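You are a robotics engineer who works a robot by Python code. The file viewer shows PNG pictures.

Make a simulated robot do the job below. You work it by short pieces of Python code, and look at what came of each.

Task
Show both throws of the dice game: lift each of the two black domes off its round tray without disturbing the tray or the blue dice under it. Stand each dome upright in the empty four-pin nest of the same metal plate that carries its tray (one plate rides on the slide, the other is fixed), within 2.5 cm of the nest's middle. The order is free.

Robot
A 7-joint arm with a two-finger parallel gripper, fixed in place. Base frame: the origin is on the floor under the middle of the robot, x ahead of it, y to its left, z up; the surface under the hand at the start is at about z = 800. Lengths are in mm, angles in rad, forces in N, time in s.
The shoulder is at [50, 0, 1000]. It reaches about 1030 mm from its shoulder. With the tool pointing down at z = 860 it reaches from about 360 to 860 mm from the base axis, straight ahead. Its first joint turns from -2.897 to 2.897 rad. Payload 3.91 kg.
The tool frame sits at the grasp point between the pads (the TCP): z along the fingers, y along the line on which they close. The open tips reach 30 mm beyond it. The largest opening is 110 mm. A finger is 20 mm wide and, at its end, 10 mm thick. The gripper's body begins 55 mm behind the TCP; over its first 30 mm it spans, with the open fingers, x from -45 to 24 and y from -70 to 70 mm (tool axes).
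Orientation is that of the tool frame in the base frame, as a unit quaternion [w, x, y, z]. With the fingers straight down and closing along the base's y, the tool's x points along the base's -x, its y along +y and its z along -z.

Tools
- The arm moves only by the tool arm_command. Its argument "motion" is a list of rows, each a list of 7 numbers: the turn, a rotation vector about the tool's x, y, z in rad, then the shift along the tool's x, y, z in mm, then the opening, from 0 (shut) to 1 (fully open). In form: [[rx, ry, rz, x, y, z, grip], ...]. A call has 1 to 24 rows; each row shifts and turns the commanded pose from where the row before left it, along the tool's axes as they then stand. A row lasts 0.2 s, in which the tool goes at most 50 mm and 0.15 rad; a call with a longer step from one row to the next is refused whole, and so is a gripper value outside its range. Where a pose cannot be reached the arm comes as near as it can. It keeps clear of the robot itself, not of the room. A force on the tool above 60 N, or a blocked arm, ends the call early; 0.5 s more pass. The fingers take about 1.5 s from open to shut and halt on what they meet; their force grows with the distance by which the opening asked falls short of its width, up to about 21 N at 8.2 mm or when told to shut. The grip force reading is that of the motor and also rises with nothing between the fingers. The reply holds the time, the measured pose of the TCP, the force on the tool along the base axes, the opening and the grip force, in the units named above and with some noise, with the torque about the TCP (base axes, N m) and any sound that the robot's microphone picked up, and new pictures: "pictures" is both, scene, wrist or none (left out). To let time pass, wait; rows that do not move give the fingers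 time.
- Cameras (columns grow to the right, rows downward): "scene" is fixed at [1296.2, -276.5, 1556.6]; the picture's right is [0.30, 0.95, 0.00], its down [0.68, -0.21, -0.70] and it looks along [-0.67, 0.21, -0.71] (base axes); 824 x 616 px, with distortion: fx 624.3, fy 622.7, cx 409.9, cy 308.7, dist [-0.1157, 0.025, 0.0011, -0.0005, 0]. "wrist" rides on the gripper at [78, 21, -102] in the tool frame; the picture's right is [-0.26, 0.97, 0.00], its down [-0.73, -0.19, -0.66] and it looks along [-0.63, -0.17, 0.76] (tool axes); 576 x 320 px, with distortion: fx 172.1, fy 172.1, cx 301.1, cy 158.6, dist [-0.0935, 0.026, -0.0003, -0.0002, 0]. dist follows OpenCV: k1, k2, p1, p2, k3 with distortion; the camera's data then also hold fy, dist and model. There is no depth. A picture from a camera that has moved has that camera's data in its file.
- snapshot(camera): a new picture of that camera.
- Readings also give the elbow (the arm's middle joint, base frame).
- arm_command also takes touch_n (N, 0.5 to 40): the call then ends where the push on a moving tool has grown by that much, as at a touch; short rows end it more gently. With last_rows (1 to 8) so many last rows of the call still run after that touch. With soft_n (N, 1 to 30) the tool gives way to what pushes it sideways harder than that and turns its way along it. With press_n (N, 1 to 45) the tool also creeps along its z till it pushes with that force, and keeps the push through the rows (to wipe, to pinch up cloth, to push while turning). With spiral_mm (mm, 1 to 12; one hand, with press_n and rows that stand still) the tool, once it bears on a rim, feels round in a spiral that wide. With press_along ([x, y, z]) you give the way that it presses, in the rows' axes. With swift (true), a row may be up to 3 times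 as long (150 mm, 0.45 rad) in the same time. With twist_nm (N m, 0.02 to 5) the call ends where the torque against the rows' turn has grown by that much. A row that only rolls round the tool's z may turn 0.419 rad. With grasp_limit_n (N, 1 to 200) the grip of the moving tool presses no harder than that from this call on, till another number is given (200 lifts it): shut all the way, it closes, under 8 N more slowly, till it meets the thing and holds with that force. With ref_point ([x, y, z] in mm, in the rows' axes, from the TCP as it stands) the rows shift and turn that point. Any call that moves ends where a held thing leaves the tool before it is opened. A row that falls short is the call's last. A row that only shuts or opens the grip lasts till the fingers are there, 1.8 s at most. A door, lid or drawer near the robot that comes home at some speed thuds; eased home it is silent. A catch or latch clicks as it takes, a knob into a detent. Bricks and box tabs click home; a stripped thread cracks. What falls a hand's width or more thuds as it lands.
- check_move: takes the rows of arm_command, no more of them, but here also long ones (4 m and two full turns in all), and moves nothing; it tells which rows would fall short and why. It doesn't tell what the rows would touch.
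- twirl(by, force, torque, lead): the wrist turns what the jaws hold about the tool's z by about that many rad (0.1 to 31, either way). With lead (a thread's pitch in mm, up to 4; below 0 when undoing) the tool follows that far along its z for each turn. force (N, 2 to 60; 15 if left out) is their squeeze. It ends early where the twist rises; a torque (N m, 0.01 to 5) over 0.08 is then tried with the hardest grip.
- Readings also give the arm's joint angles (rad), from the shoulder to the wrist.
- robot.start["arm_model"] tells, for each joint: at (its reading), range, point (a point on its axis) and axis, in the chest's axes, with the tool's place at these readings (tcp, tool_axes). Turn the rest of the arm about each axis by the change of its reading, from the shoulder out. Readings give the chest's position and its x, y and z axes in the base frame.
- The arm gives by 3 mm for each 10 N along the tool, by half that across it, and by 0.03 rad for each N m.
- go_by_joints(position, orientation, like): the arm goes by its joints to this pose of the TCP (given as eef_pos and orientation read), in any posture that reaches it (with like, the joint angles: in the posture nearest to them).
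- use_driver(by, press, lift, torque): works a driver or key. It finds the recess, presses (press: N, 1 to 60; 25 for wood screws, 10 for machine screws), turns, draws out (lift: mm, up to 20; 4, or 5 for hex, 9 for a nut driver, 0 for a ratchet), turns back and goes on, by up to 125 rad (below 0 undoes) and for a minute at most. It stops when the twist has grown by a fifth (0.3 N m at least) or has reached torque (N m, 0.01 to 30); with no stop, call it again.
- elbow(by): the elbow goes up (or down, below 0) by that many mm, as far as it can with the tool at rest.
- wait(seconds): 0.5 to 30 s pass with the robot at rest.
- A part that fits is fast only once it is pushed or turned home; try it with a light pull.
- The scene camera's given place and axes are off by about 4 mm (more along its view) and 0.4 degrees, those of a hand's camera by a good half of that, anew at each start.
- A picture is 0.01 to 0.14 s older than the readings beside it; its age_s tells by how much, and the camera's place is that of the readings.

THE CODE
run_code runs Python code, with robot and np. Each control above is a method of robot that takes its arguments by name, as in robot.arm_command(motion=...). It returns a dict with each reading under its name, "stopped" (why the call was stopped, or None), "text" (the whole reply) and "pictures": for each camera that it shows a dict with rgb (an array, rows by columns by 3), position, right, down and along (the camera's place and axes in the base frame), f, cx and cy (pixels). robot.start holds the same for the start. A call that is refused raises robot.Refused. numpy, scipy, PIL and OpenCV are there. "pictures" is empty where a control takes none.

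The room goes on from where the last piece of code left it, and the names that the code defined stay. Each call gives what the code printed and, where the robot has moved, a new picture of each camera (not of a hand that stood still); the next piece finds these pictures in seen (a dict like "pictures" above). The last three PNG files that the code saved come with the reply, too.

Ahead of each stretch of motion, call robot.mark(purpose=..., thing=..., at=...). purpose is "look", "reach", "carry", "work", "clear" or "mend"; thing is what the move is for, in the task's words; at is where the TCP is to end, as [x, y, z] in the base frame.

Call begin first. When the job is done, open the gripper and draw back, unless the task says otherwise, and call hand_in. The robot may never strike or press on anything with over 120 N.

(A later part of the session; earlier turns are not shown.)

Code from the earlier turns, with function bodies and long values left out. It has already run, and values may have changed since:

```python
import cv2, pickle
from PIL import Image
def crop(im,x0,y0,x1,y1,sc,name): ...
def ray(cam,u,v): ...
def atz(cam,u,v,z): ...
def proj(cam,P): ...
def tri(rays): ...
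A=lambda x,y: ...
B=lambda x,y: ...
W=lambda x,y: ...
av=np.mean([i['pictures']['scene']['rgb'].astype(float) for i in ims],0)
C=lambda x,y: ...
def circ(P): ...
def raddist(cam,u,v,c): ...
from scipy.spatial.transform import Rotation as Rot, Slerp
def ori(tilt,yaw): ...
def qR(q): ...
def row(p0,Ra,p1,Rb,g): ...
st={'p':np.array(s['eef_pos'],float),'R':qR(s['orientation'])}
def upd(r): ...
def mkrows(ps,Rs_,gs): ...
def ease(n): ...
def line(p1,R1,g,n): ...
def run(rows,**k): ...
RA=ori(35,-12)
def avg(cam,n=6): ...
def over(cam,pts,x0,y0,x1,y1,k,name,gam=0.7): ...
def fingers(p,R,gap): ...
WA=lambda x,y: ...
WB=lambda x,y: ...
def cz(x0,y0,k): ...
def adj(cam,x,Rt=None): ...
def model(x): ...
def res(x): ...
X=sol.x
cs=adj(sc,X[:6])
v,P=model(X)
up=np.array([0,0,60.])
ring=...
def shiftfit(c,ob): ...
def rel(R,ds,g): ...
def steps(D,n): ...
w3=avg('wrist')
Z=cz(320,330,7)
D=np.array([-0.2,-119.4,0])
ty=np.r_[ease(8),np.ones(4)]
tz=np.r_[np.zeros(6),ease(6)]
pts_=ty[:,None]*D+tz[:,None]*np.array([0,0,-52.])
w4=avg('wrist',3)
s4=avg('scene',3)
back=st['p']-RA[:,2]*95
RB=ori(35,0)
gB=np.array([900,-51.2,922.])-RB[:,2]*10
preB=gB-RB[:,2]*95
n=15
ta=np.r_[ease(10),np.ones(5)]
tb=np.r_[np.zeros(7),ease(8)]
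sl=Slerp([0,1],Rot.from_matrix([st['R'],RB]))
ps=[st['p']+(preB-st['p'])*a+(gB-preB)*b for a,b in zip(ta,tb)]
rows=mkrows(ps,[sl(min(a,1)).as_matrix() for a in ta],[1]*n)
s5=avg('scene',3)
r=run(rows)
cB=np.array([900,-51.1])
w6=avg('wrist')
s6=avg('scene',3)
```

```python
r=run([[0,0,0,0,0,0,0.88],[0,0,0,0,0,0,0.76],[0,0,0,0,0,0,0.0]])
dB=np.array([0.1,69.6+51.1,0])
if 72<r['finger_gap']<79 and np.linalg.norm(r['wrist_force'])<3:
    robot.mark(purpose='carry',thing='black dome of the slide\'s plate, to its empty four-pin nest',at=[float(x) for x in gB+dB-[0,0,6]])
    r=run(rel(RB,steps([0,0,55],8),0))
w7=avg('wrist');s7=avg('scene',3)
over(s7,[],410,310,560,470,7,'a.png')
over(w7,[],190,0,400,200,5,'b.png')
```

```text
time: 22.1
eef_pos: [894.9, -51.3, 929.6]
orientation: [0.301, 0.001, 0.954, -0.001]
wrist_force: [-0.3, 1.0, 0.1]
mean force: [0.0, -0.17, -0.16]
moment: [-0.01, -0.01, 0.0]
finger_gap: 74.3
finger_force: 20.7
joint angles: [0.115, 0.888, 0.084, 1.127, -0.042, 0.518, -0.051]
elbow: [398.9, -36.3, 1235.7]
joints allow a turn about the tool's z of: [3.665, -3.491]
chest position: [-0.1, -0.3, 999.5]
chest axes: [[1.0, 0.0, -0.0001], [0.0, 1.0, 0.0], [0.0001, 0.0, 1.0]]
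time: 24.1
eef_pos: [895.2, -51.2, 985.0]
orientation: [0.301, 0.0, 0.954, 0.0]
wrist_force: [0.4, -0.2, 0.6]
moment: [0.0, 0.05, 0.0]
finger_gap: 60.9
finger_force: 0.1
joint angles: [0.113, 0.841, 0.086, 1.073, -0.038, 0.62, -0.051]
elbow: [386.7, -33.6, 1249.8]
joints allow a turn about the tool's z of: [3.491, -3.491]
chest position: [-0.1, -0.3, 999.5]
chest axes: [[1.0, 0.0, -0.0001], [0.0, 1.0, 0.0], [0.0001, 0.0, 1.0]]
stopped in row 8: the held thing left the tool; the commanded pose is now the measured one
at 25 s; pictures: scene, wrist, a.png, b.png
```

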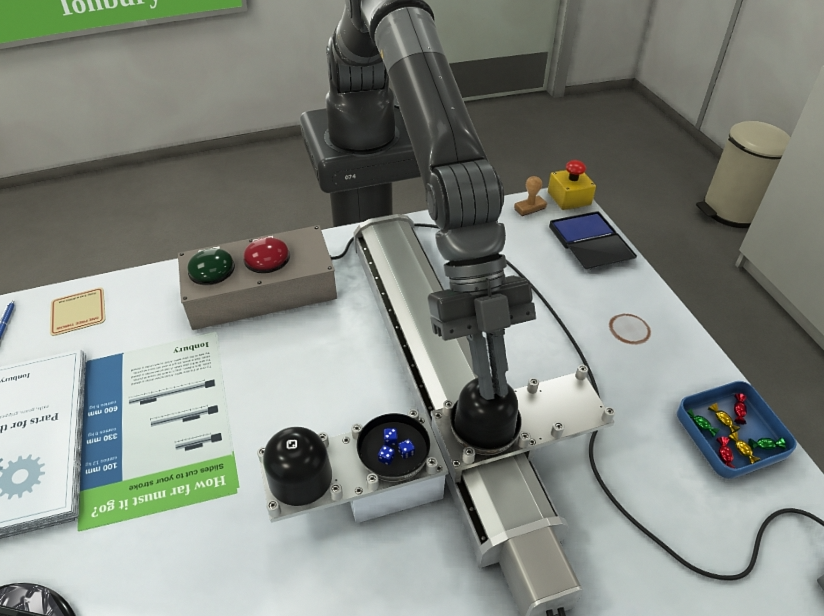

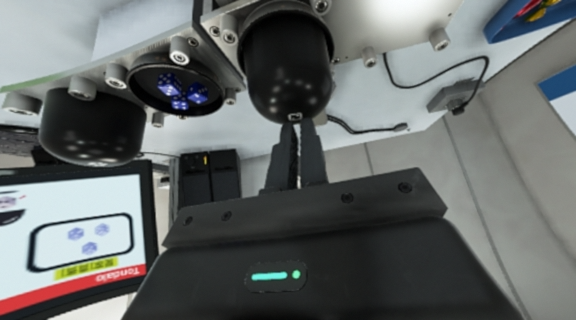

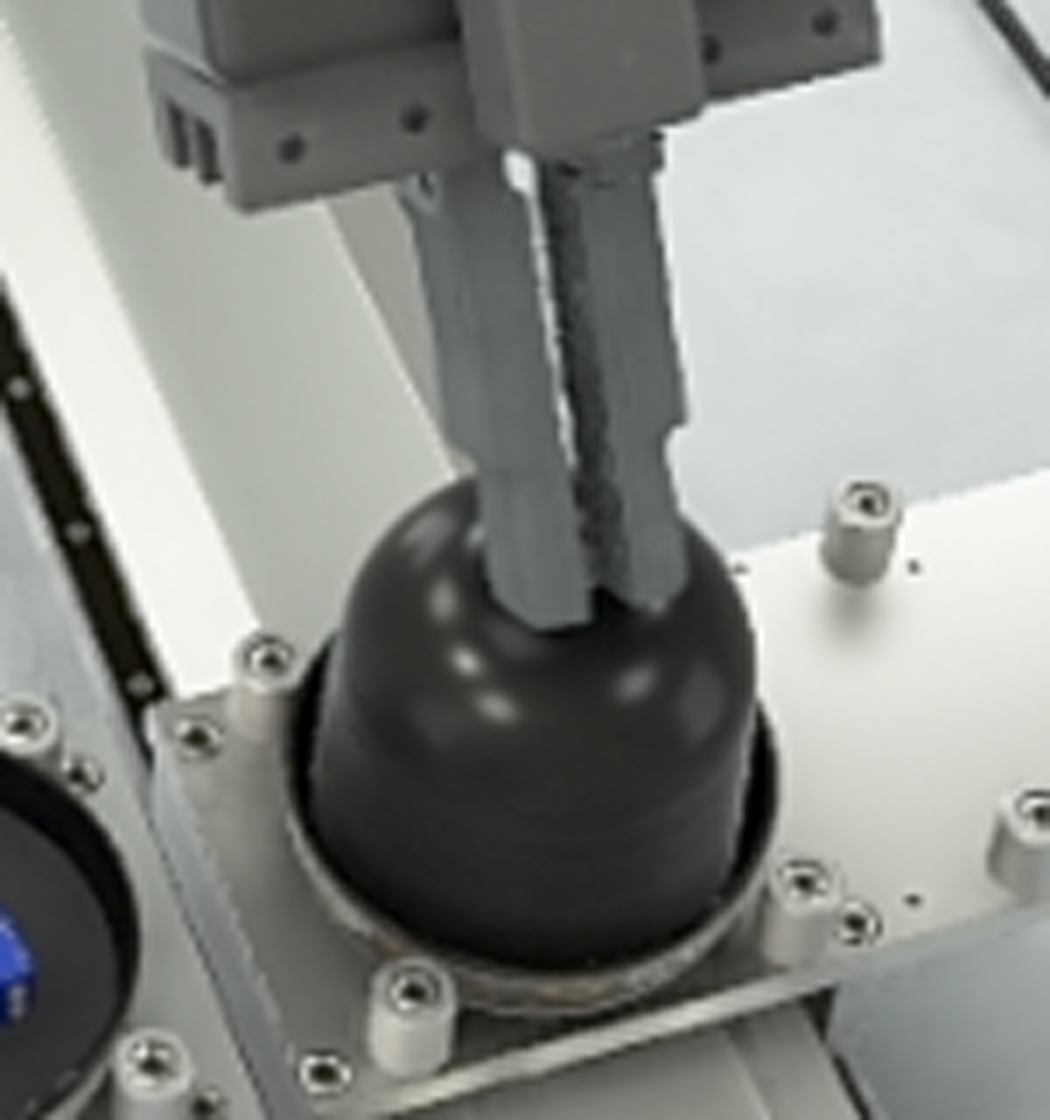

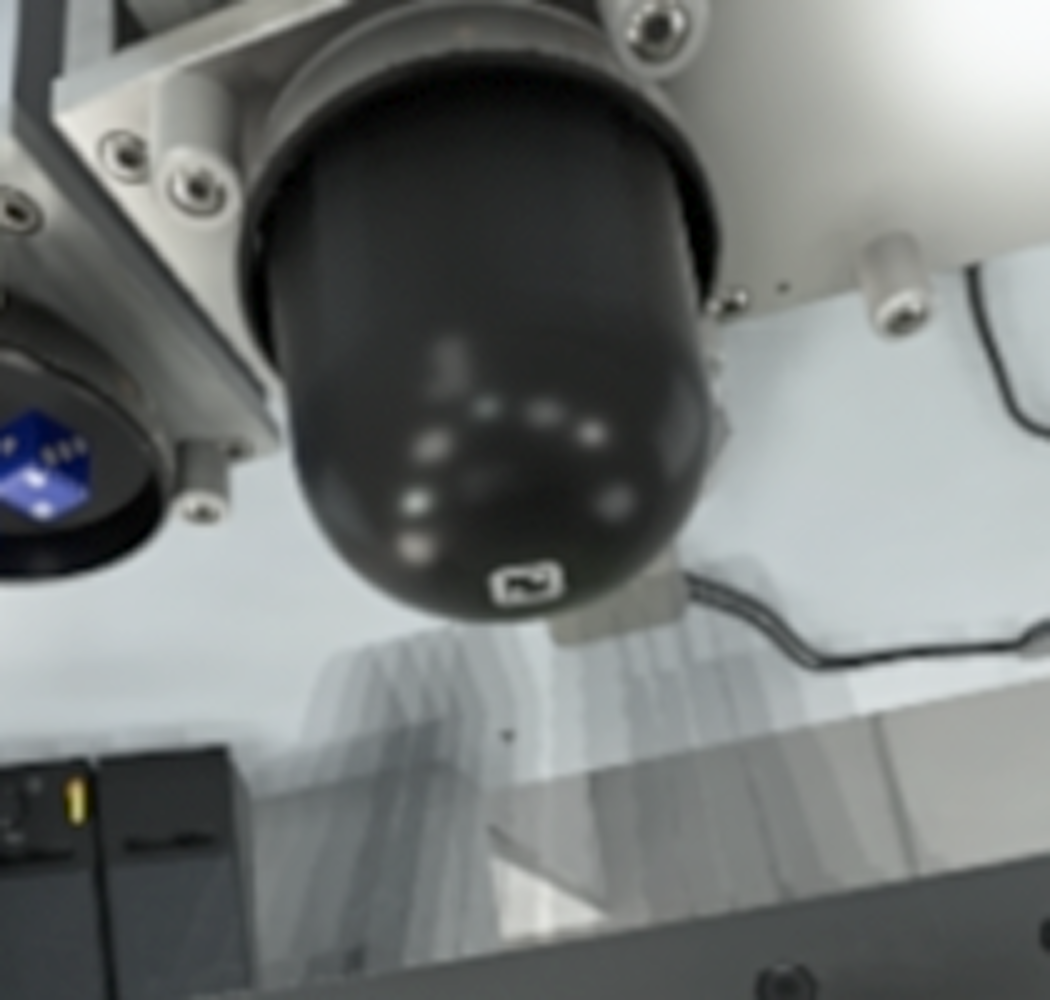

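```python
s8=avg('scene',6);w8=avg('wrist',6)
def cr(a,x0,y0,x1,y1,k,gam=0.6):
    c=(255*(a[y0:y1,x0:x1]/255)**gam).astype(np.uint8);return cv2.resize(c,None,fx=k,fy=k,interpolation=cv2.INTER_CUBIC)
box=(440,365,535,470,6)
d=np.clip(128+3*(s8['rgb'].astype(float)-s5['rgb']),0,255)
Image.fromarray(np.hstack([cr(s5['rgb'],*box),cr(s8['rgb'],*box),cr(d,*box,gam=1)])).save('a.png')
cw8=adj(w8,X[6:12],st['R'])
over(cw8,ring(cB,39,893)+ring(cB,45,892)+ring(cB,37.7,911)+ring(cB,36.4,930)+list(P.values()),200,0,380,150,7,'b.png')
print(r.keys())
```

```text
dict_keys(['stopped', 'text', 'time', 'eef_pos', 'orientation', 'wrist_force', 'moment', 'finger_gap', 'finger_force', 'joint angles', 'elbow', "joints allow a turn about the tool's z of", 'chest position', 'chest axes', 'stopped in row 8', 'pictures'])
at 25 s; pictures: a.png, b.png
```

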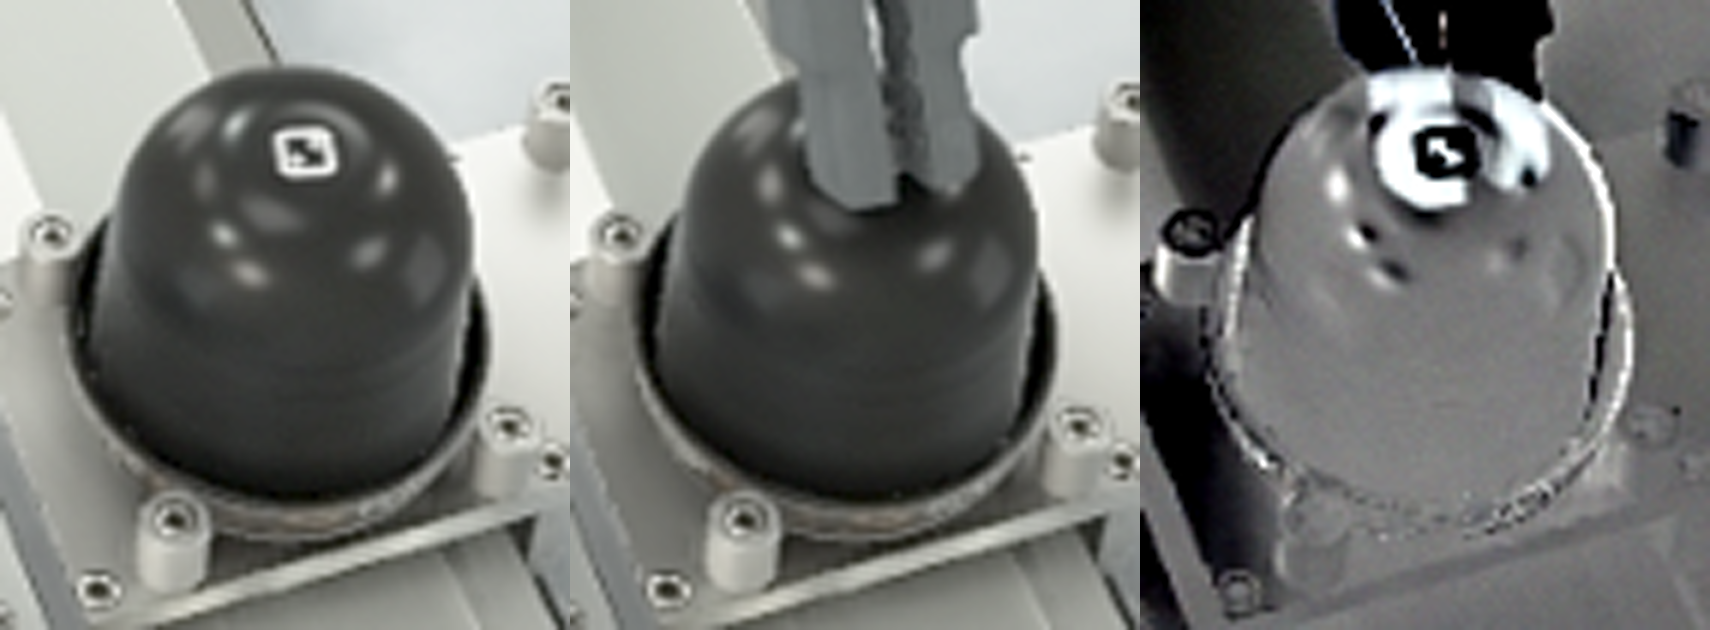

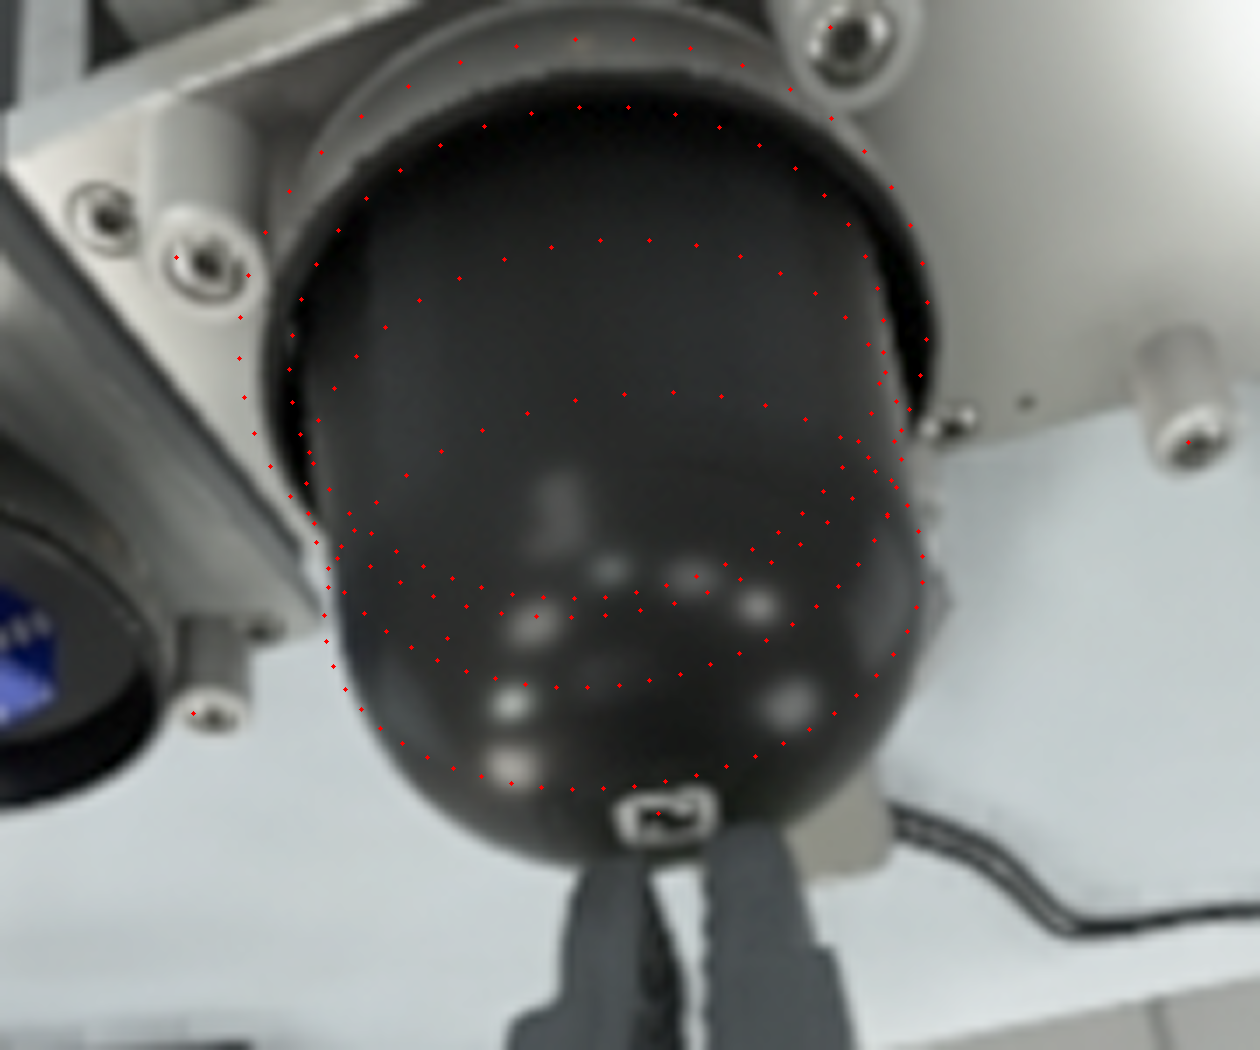

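```python
for Z,cn in((cz(320,360,8),[(537,418),(618,410),(627,478),(543,488)]),(cz(410,330,8),[(605,452),(685,447),(692,515),(610,519)])):
    q=[atz(cs,*Z(*c),955) for c in cn]
    print([round(float(np.degrees(np.arctan2(*(q[(i+1)%4]-q[i])[1::-1]))%90),1) for i in range(4)])
RB=ori(35,-12)
cB=np.array([900,-51.8])
gB=np.r_[cB,922.]-RB[:,2]*10+1.5*np.array([np.cos(np.radians(-12)),np.sin(np.radians(-12)),0])
dB=np.array([0.1,69.6+51.8,0])
chk=robot.check_move(motion=mkrows([gB,gB+up,gB+up+dB,gB+dB-[0,0,10]],[RB]*4,[1]*4))['text'];print(chk)
robot.mark(purpose='mend',thing='black dome on the slide\'s plate, gripped anew after it slipped',at=[float(x) for x in gB])
r=run(rel(st['R'],[[0,0,3]],0.2)+[[0,0,0,0,0,0,1]])
if r['finger_gap']>105 and 'every row' in chk:
    r=run(line(gB,RB,1,7))
w9=avg('wrist');s9=avg('scene',3)
over(adj(s9,X[:6]),fingers(st['p'],st['R'],111)+ring(cB,37.7,911),410,330,560,470,8,'a.png')
over(w9,[],190,60,430,240,5,'b.png')
over(w3,[],190,60,430,240,5,'c.png')
```

```text
[79.5, 79.5, 80.8, 78.0]
[76.7, 71.9, 75.7, 71.3]
every row is in reach
time: 26.6
eef_pos: [893.9, -51.3, 988.8]
orientation: [0.301, 0.0, 0.954, 0.0]
wrist_force: [0.1, 0.0, 0.4]
moment: [-0.01, 0.0, 0.01]
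finger_gap: 110.2
finger_force: 0.2
joint angles: [0.115, 0.84, 0.087, 1.072, -0.038, 0.623, -0.052]
elbow: [388.1, -37.0, 1250.0]
joints allow a turn about the tool's z of: [3.491, -3.491]
chest position: [-0.1, -0.3, 999.5]
chest axes: [[1.0, 0.0, -0.0001], [0.0, 1.0, 0.0], [0.0001, 0.0, 1.0]]
time: 28.4
eef_pos: [897.2, -51.6, 931.5]
orientation: [0.3, 0.1, 0.948, -0.029]
wrist_force: [0.0, -0.1, 0.2]
moment: [0.01, 0.02, 0.02]
finger_gap: 110.2
finger_force: 0.1
joint angles: [-0.012, 0.899, -0.094, 1.108, -0.063, 0.538, 0.236]
elbow: [400.2, 1.3, 1231.1]
joints allow a turn about the tool's z of: [3.316, -3.665]
chest position: [-0.1, -0.3, 999.5]
chest axes: [[1.0, 0.0, -0.0001], [0.0, 1.0, 0.0], [0.0001, 0.0, 1.0]]
at 28 s; pictures: scene, wrist, a.png, b.png, c.png
```

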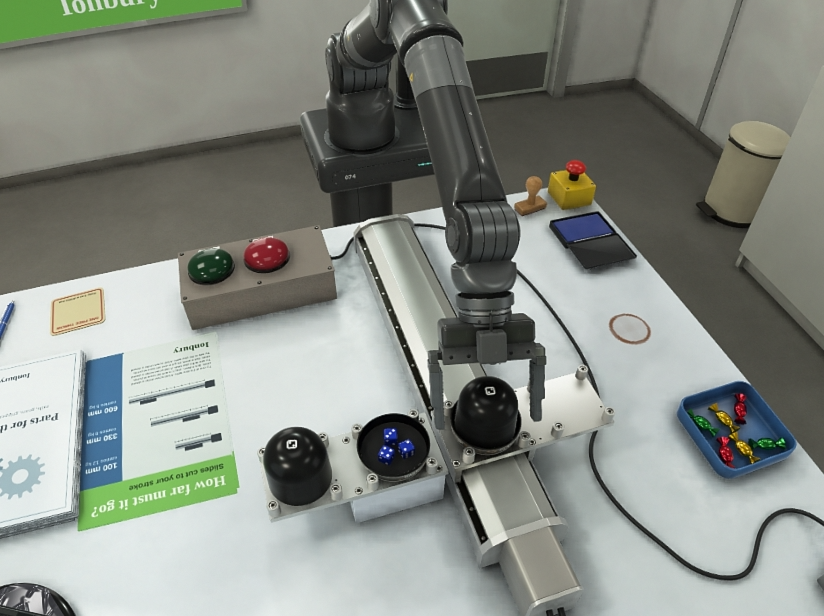

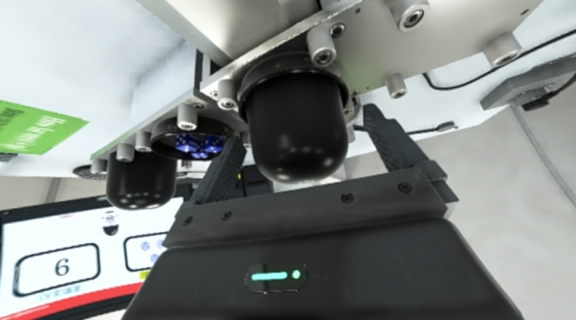

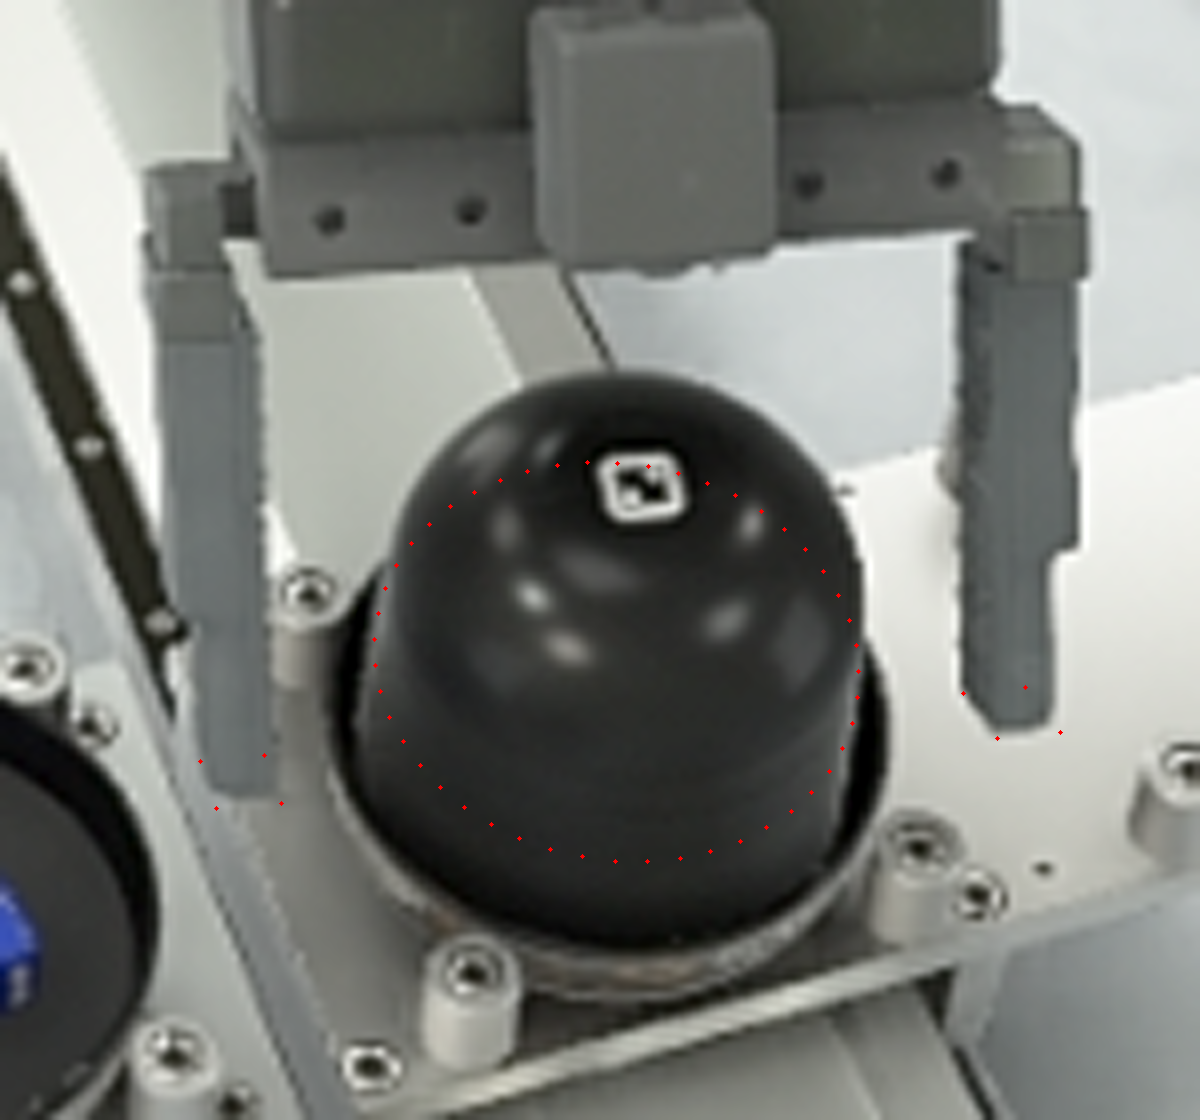

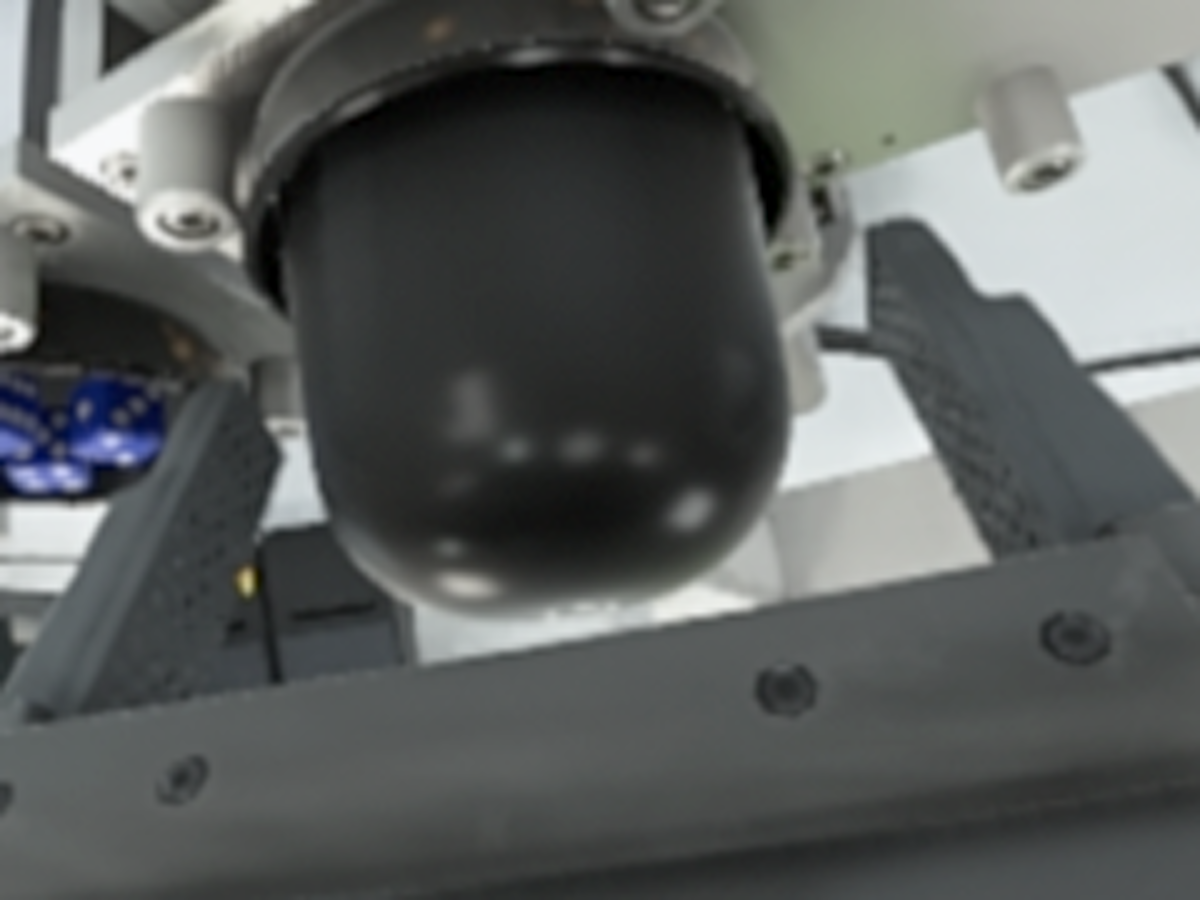

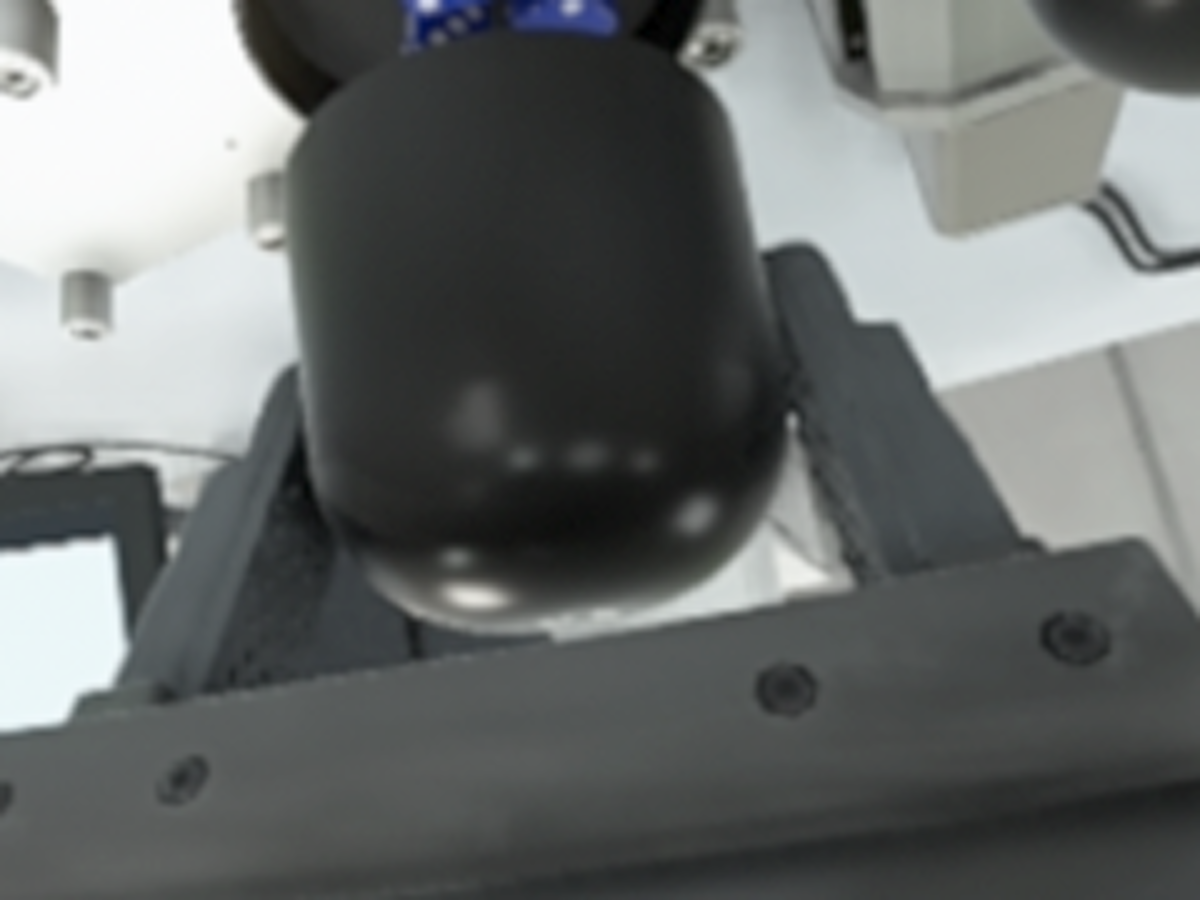

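```python
r=run(rel(RB,[[0,0,-2]],0.88)+[[0,0,0,0,0,0,0.76],[0,0,0,0,0,0,0.0]])
wa=avg('wrist',3)
if 72<r['finger_gap']<79 and np.linalg.norm(r['wrist_force'])<3:
    r=run(rel(RB,steps([0,0,8],3),0))
wb=avg('wrist',3)
box=(220,40,380,200,4)
d=np.clip(128+3*(wb['rgb'].astype(float)-wa['rgb']),0,255)
Image.fromarray(np.hstack([cr(wa['rgb'],*box),cr(wb['rgb'],*box),cr(d,*box,gam=1)])).save('a.png')
```

```text
time: 30.4
eef_pos: [896.6, -50.0, 929.3]
orientation: [0.299, 0.101, 0.948, -0.03]
wrist_force: [-0.3, -0.7, 1.5]
mean force: [0.0, -0.22, 0.38]
moment: [-0.01, 0.01, -0.03]
finger_gap: 75.2
finger_force: 20.5
joint angles: [-0.014, 0.901, -0.096, 1.108, -0.063, 0.536, 0.236]
elbow: [400.7, -0.2, 1234.0]
joints allow a turn about the tool's z of: [3.316, -3.665]
chest position: [-0.1, -0.3, 999.5]
chest axes: [[1.0, 0.0, -0.0001], [0.0, 1.0, 0.0], [0.0001, 0.0, 1.0]]
time: 31.5
eef_pos: [898.6, -50.8, 935.9]
orientation: [0.299, 0.101, 0.948, -0.03]
wrist_force: [-0.4, 0.2, -0.5]
moment: [0.03, -0.03, 0.0]
finger_gap: 75.2
finger_force: 20.8
joint angles: [-0.01, 0.894, -0.094, 1.103, -0.063, 0.548, 0.232]
elbow: [403.3, 0.0, 1231.9]
joints allow a turn about the tool's z of: [3.316, -3.665]
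chest position: [-0.1, -0.3, 999.5]
chest axes: [[1.0, 0.0, -0.0001], [0.0, 1.0, 0.0], [0.0001, 0.0, 1.0]]
at 31 s; pictures: scene, wrist, a.png
```

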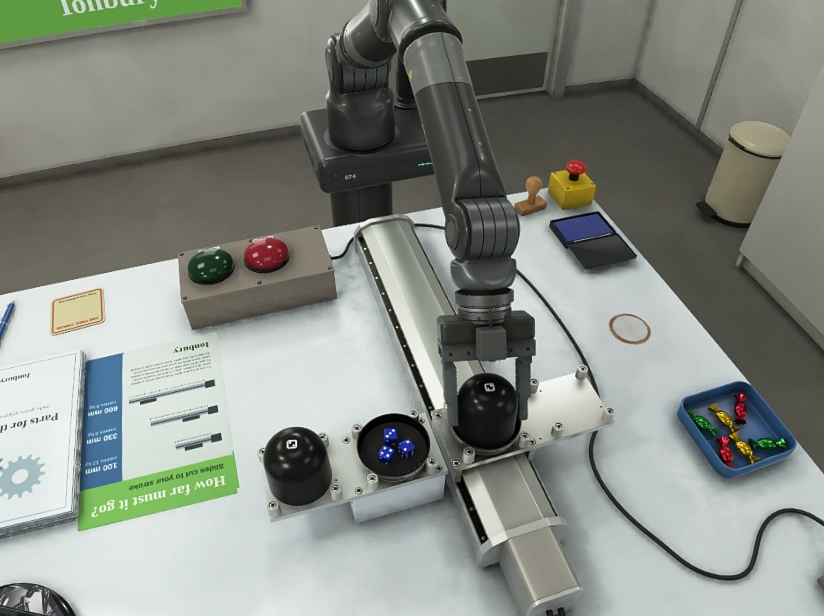

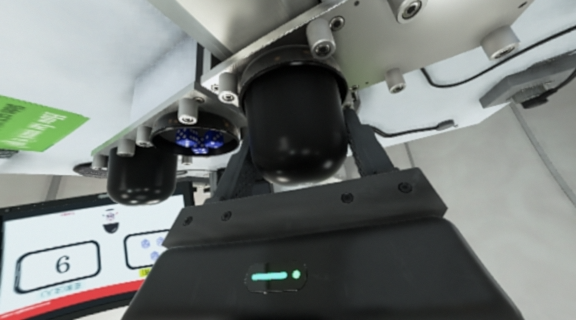

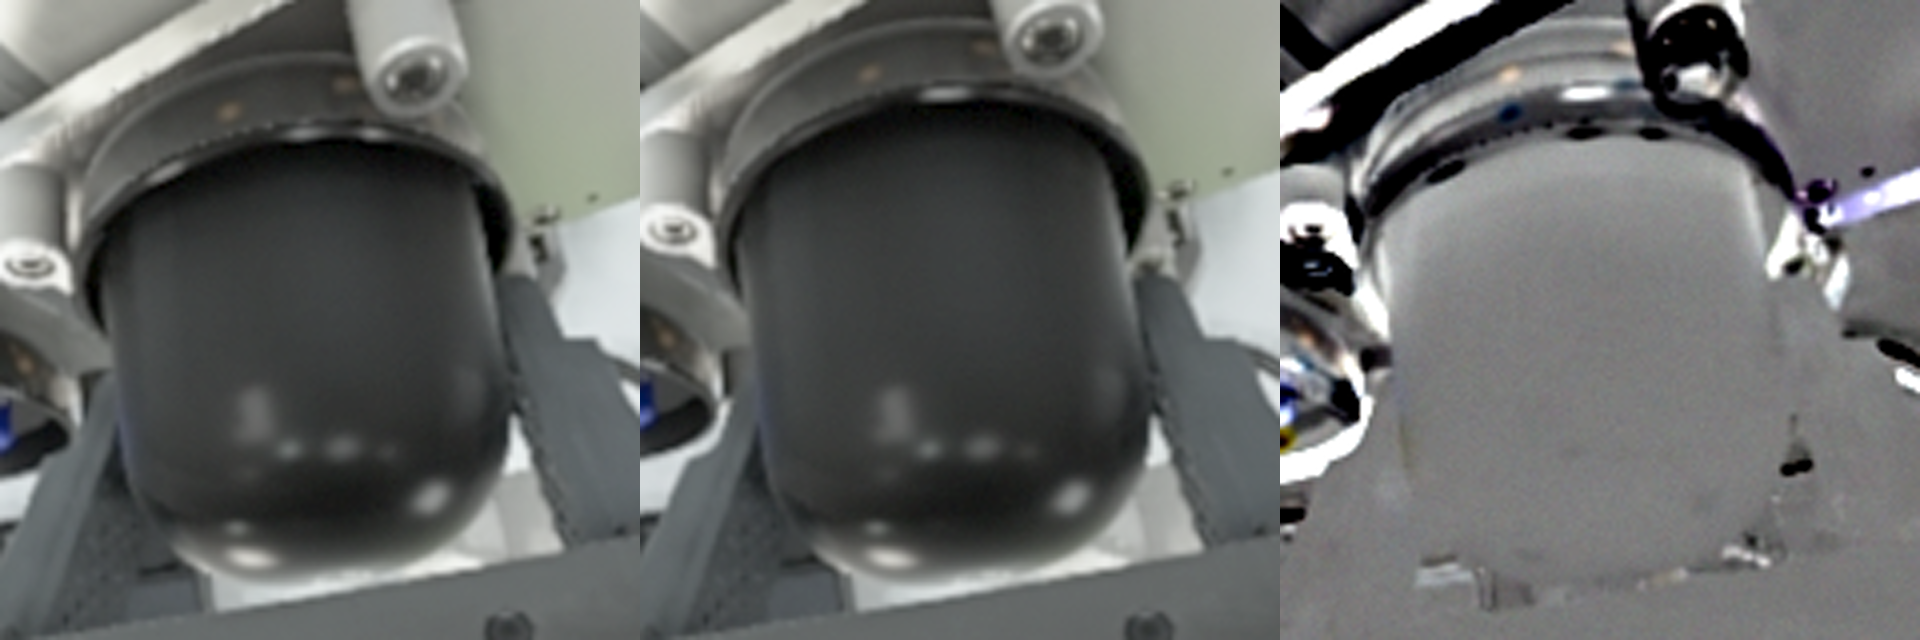

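```python
robot.mark(purpose='carry',thing='black dome of the slide\'s plate, to its empty four-pin nest',at=[float(x) for x in gB+dB-[0,0,8]])
r=run(rel(RB,steps([0,0,42],8),0))
wc=avg('wrist',3);s10=avg('scene',3)
d=np.clip(128+3*(wc['rgb'].astype(float)-wb['rgb']),0,255)
box=(220,0,380,200,4)
Image.fromarray(np.hstack([cr(wc['rgb'],*box),cr(d,*box,gam=1)])).save('a.png')
over(s10,[],410,310,560,470,6,'b.png')
```

```text
time: 33.4
eef_pos: [897.9, -50.8, 977.0]
orientation: [0.299, 0.101, 0.948, -0.03]
wrist_force: [0.3, 0.1, -0.4]
moment: [0.0, -0.01, -0.01]
finger_gap: 75.2
finger_force: 21.5
joint angles: [-0.009, 0.86, -0.091, 1.059, -0.061, 0.625, 0.223]
elbow: [393.5, 1.1, 1246.4]
joints allow a turn about the tool's z of: [3.316, -3.665]
chest position: [-0.1, -0.3, 999.5]
chest axes: [[1.0, 0.0, -0.0001], [0.0, 1.0, 0.0], [0.0001, 0.0, 1.0]]
at 33 s; pictures: scene, wrist, a.png, b.png
```

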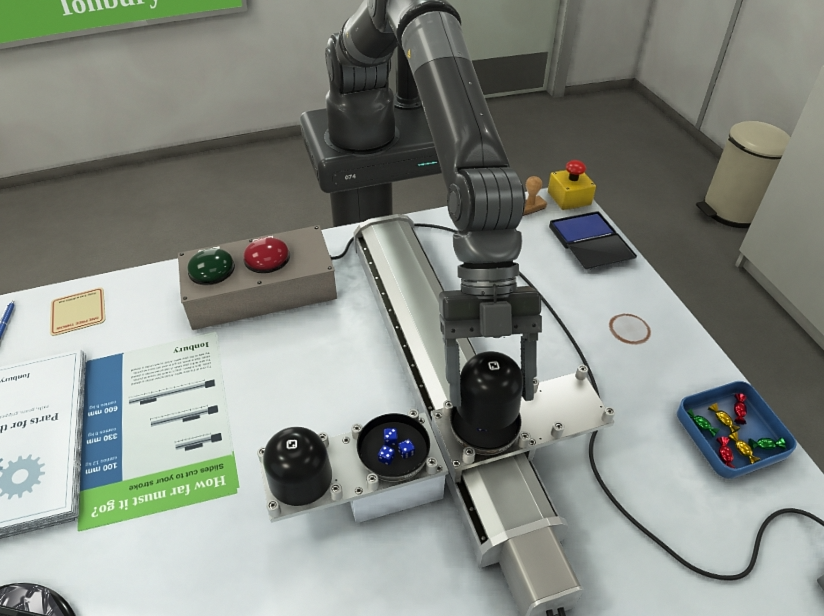

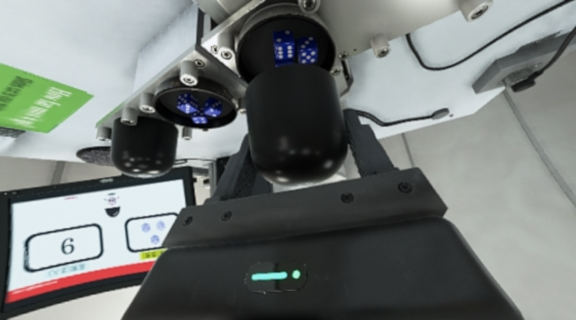

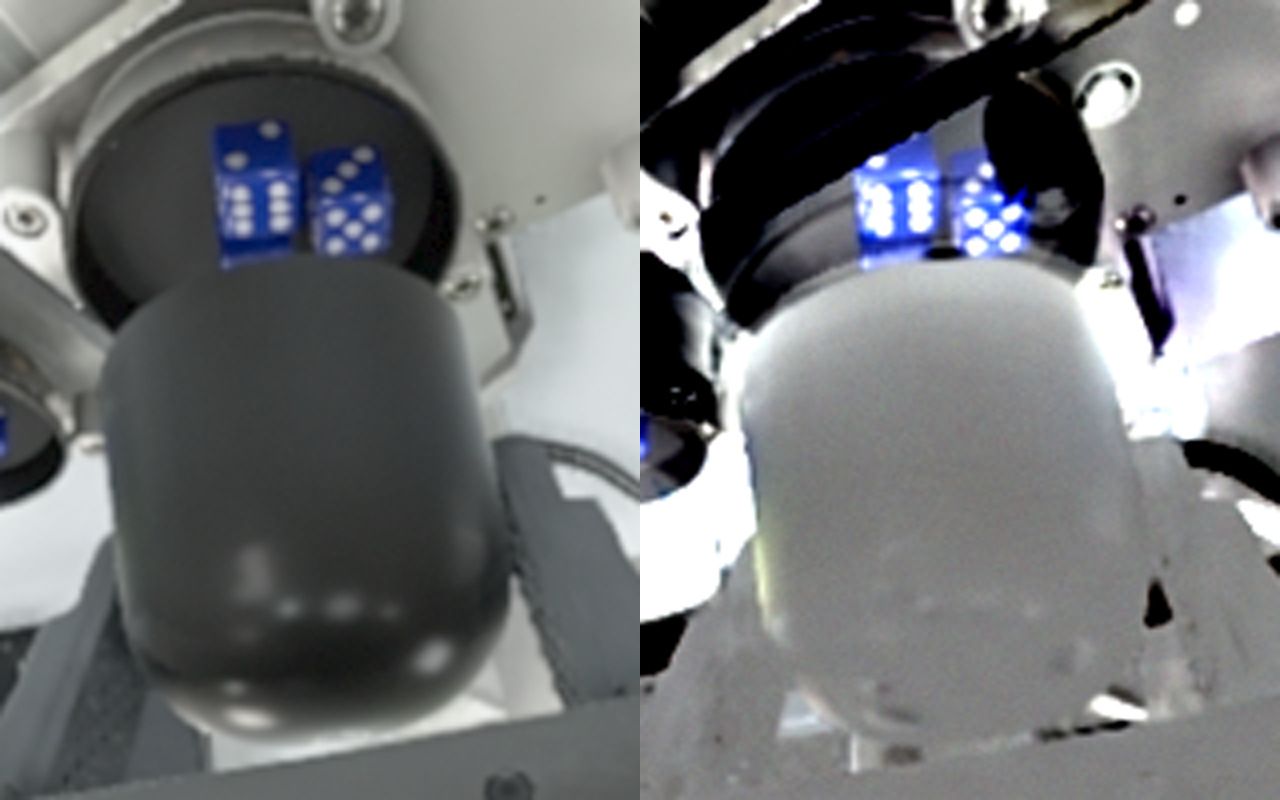

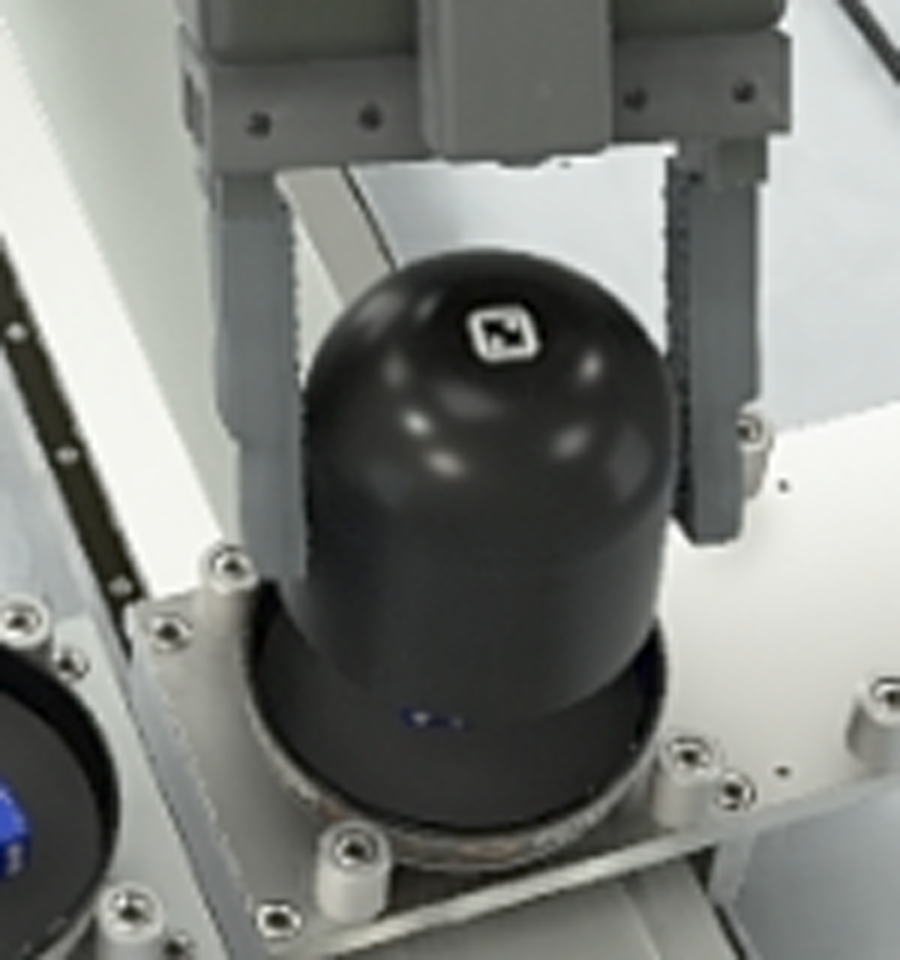

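```python
top=atz(cs,*cz(410,310,6)(505,333),955.2+49.5);print(top)
D=np.array([900.1-top[0],69.6-top[1],0]);print(D)
pts_=ty[:,None]*D+tz[:,None]*np.array([0,0,-50.])
r=run(rel(RB,np.diff(np.vstack([np.zeros(3),pts_]),axis=0),0))
if r['stopped'] is None:
    r=run(rel(RB,[[0,0,-2]]*6,0),touch_n=3)
w4=avg('wrist',3);s4=avg('scene',3)
over(s4,[],430,320,640,480,5,'a.png')
over(w4,[],190,30,400,210,5,'b.png')
```

```text
[ 901.5  -52.9 1004.7]
[ -1.4 122.5   0. ]
time: 36.3
eef_pos: [894.6, 72.2, 927.8]
orientation: [0.299, 0.101, 0.948, -0.03]
wrist_force: [1.1, -0.2, -0.3]
moment: [-0.01, 0.0, -0.05]
finger_gap: 75.2
finger_force: 21.0
joint angles: [-0.225, 0.918, -0.187, 1.087, -0.108, 0.572, 0.442]
elbow: [399.9, 74.0, 1223.5]
joints allow a turn about the tool's z of: [3.142, -3.84]
chest position: [-0.1, -0.3, 999.5]
chest axes: [[1.0, 0.0, -0.0001], [0.0, 1.0, 0.0], [0.0001, 0.0, 1.0]]
time: 37.8
eef_pos: [897.8, 71.4, 923.2]
orientation: [0.299, 0.101, 0.948, -0.03]
wrist_force: [-0.1, 0.3, 1.0]
moment: [0.04, -0.02, 0.0]
finger_gap: 75.2
finger_force: 21.1
joint angles: [-0.225, 0.927, -0.187, 1.086, -0.108, 0.565, 0.443]
elbow: [401.2, 72.8, 1221.6]
joints allow a turn about the tool's z of: [3.142, -3.84]
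chest position: [-0.1, -0.3, 999.5]
chest axes: [[1.0, 0.0, -0.0001], [0.0, 1.0, 0.0], [0.0001, 0.0, 1.0]]
stopped in row 5: the force on the tool changed by as much as was asked; the commanded pose now lies on the row's line, as far along as the tool got
at 38 s; pictures: scene, wrist, a.png, b.png
```

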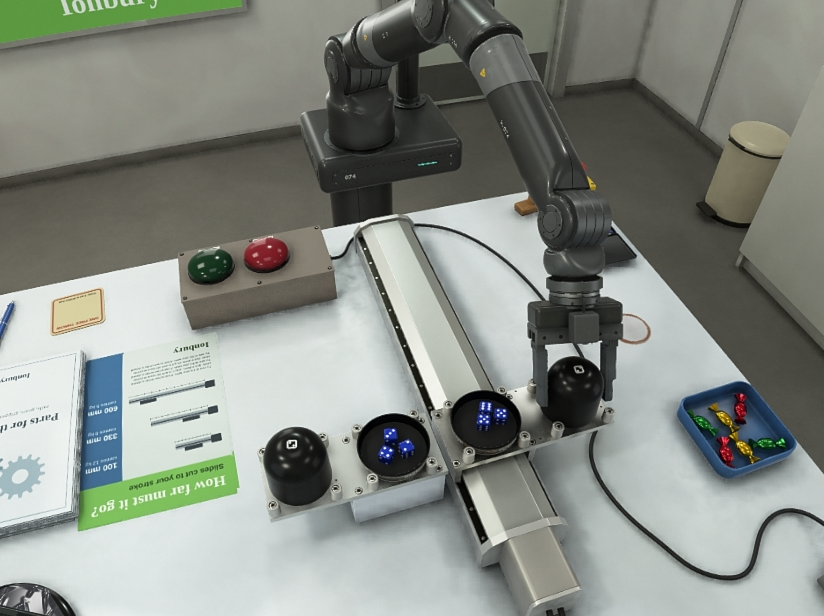

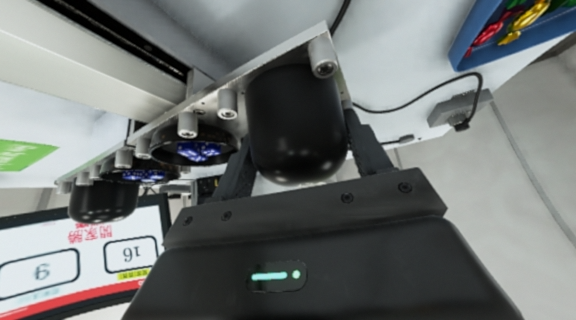

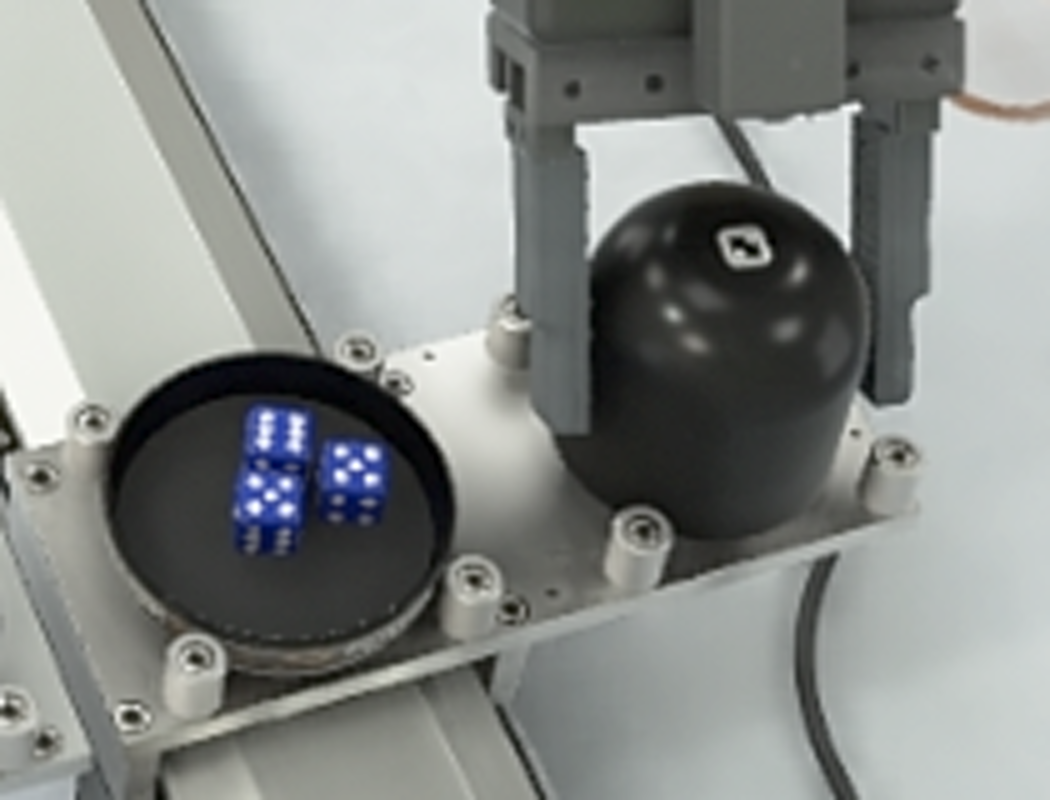

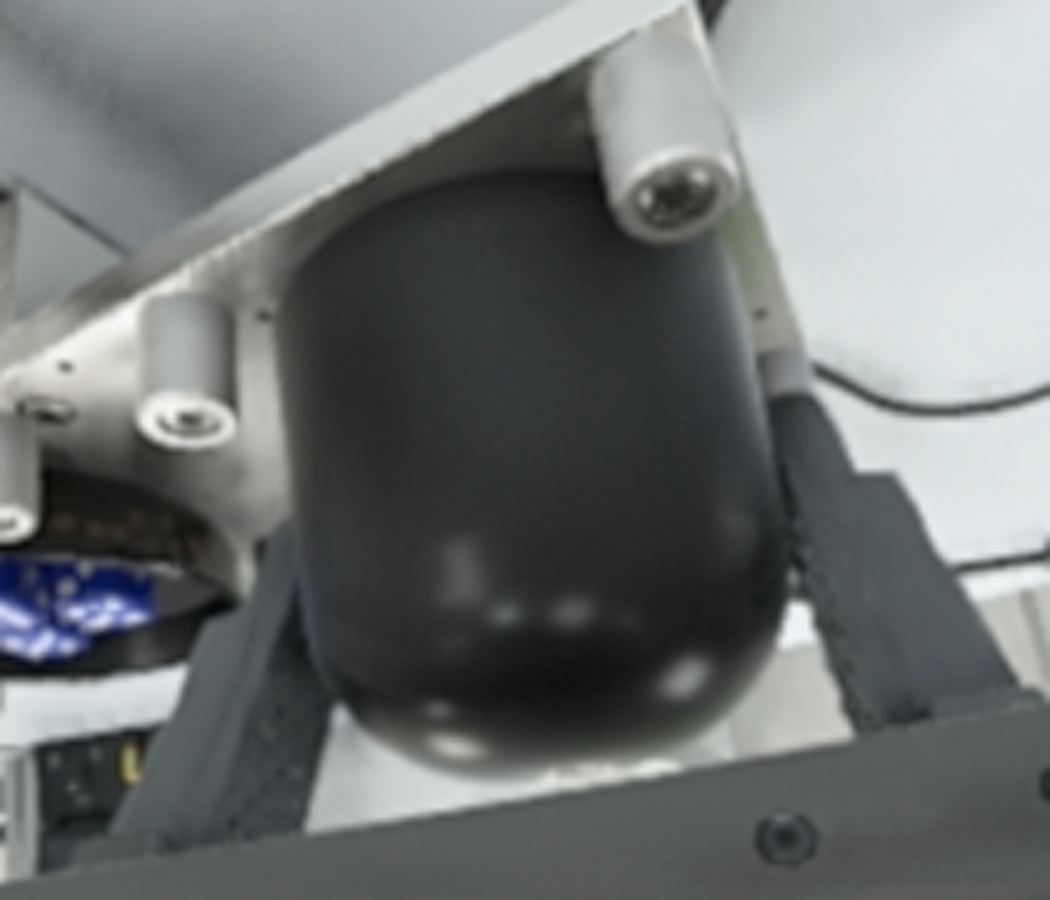

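```python
back=st['p']-RB[:,2]*170
robot.mark(purpose='clear',thing='black dome in the slide plate\'s nest',at=[float(x) for x in back])
r=run([[0,0,0,0,0,0,0.92]]+rel(RB,steps(-RB[:,2]*170,8),1))
sf=avg('scene',4)
over(adj(sf,X[:6]),[[899.5,-291.7,949],[900.1,69.6,949]]+ring([899.5,-291.7],39.3,876.5)+ring([900.1,69.6],39.3,876.5),240,335,640,530,4,'a.png')
d=np.clip(128+2*(sf['rgb'].astype(float)-av),0,255).astype(np.uint8);Image.fromarray(d).save('b.png')
for c in([899.5,-291.7,949],[900.1,69.6,949]):
    u,v_=np.round(proj(cs,c)[0]).astype(int);w_=sf['rgb'][v_-8:v_+9,u-8:u+9].mean(2)>140
    yy,xx=np.nonzero(w_);q=atz(cs,u-8+(xx.min()+xx.max())/2,v_-8+(yy.min()+yy.max())/2,949);print(q,np.linalg.norm(q-c))
```

```text
time: 40.7
eef_pos: [799.5, 91.4, 1061.6]
orientation: [0.299, 0.101, 0.948, -0.03]
wrist_force: [0.2, -0.5, -1.0]
moment: [0.01, -0.02, 0.01]
finger_gap: 110.2
finger_force: 0.2
joint angles: [-0.337, 0.571, -0.236, 1.37, -0.148, 0.648, 0.48]
elbow: [299.1, 77.3, 1331.2]
joints allow a turn about the tool's z of: [3.142, -4.014]
chest position: [-0.1, -0.3, 999.5]
chest axes: [[1.0, 0.0, -0.0001], [0.0, 1.0, 0.0], [0.0001, 0.0, 1.0]]
[ 899.3 -291.5  949. ] 0.2291469511398575
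[899.4  69.  949. ] 0.8799729120565045
at 41 s; pictures: scene, wrist, a.png, b.png
```

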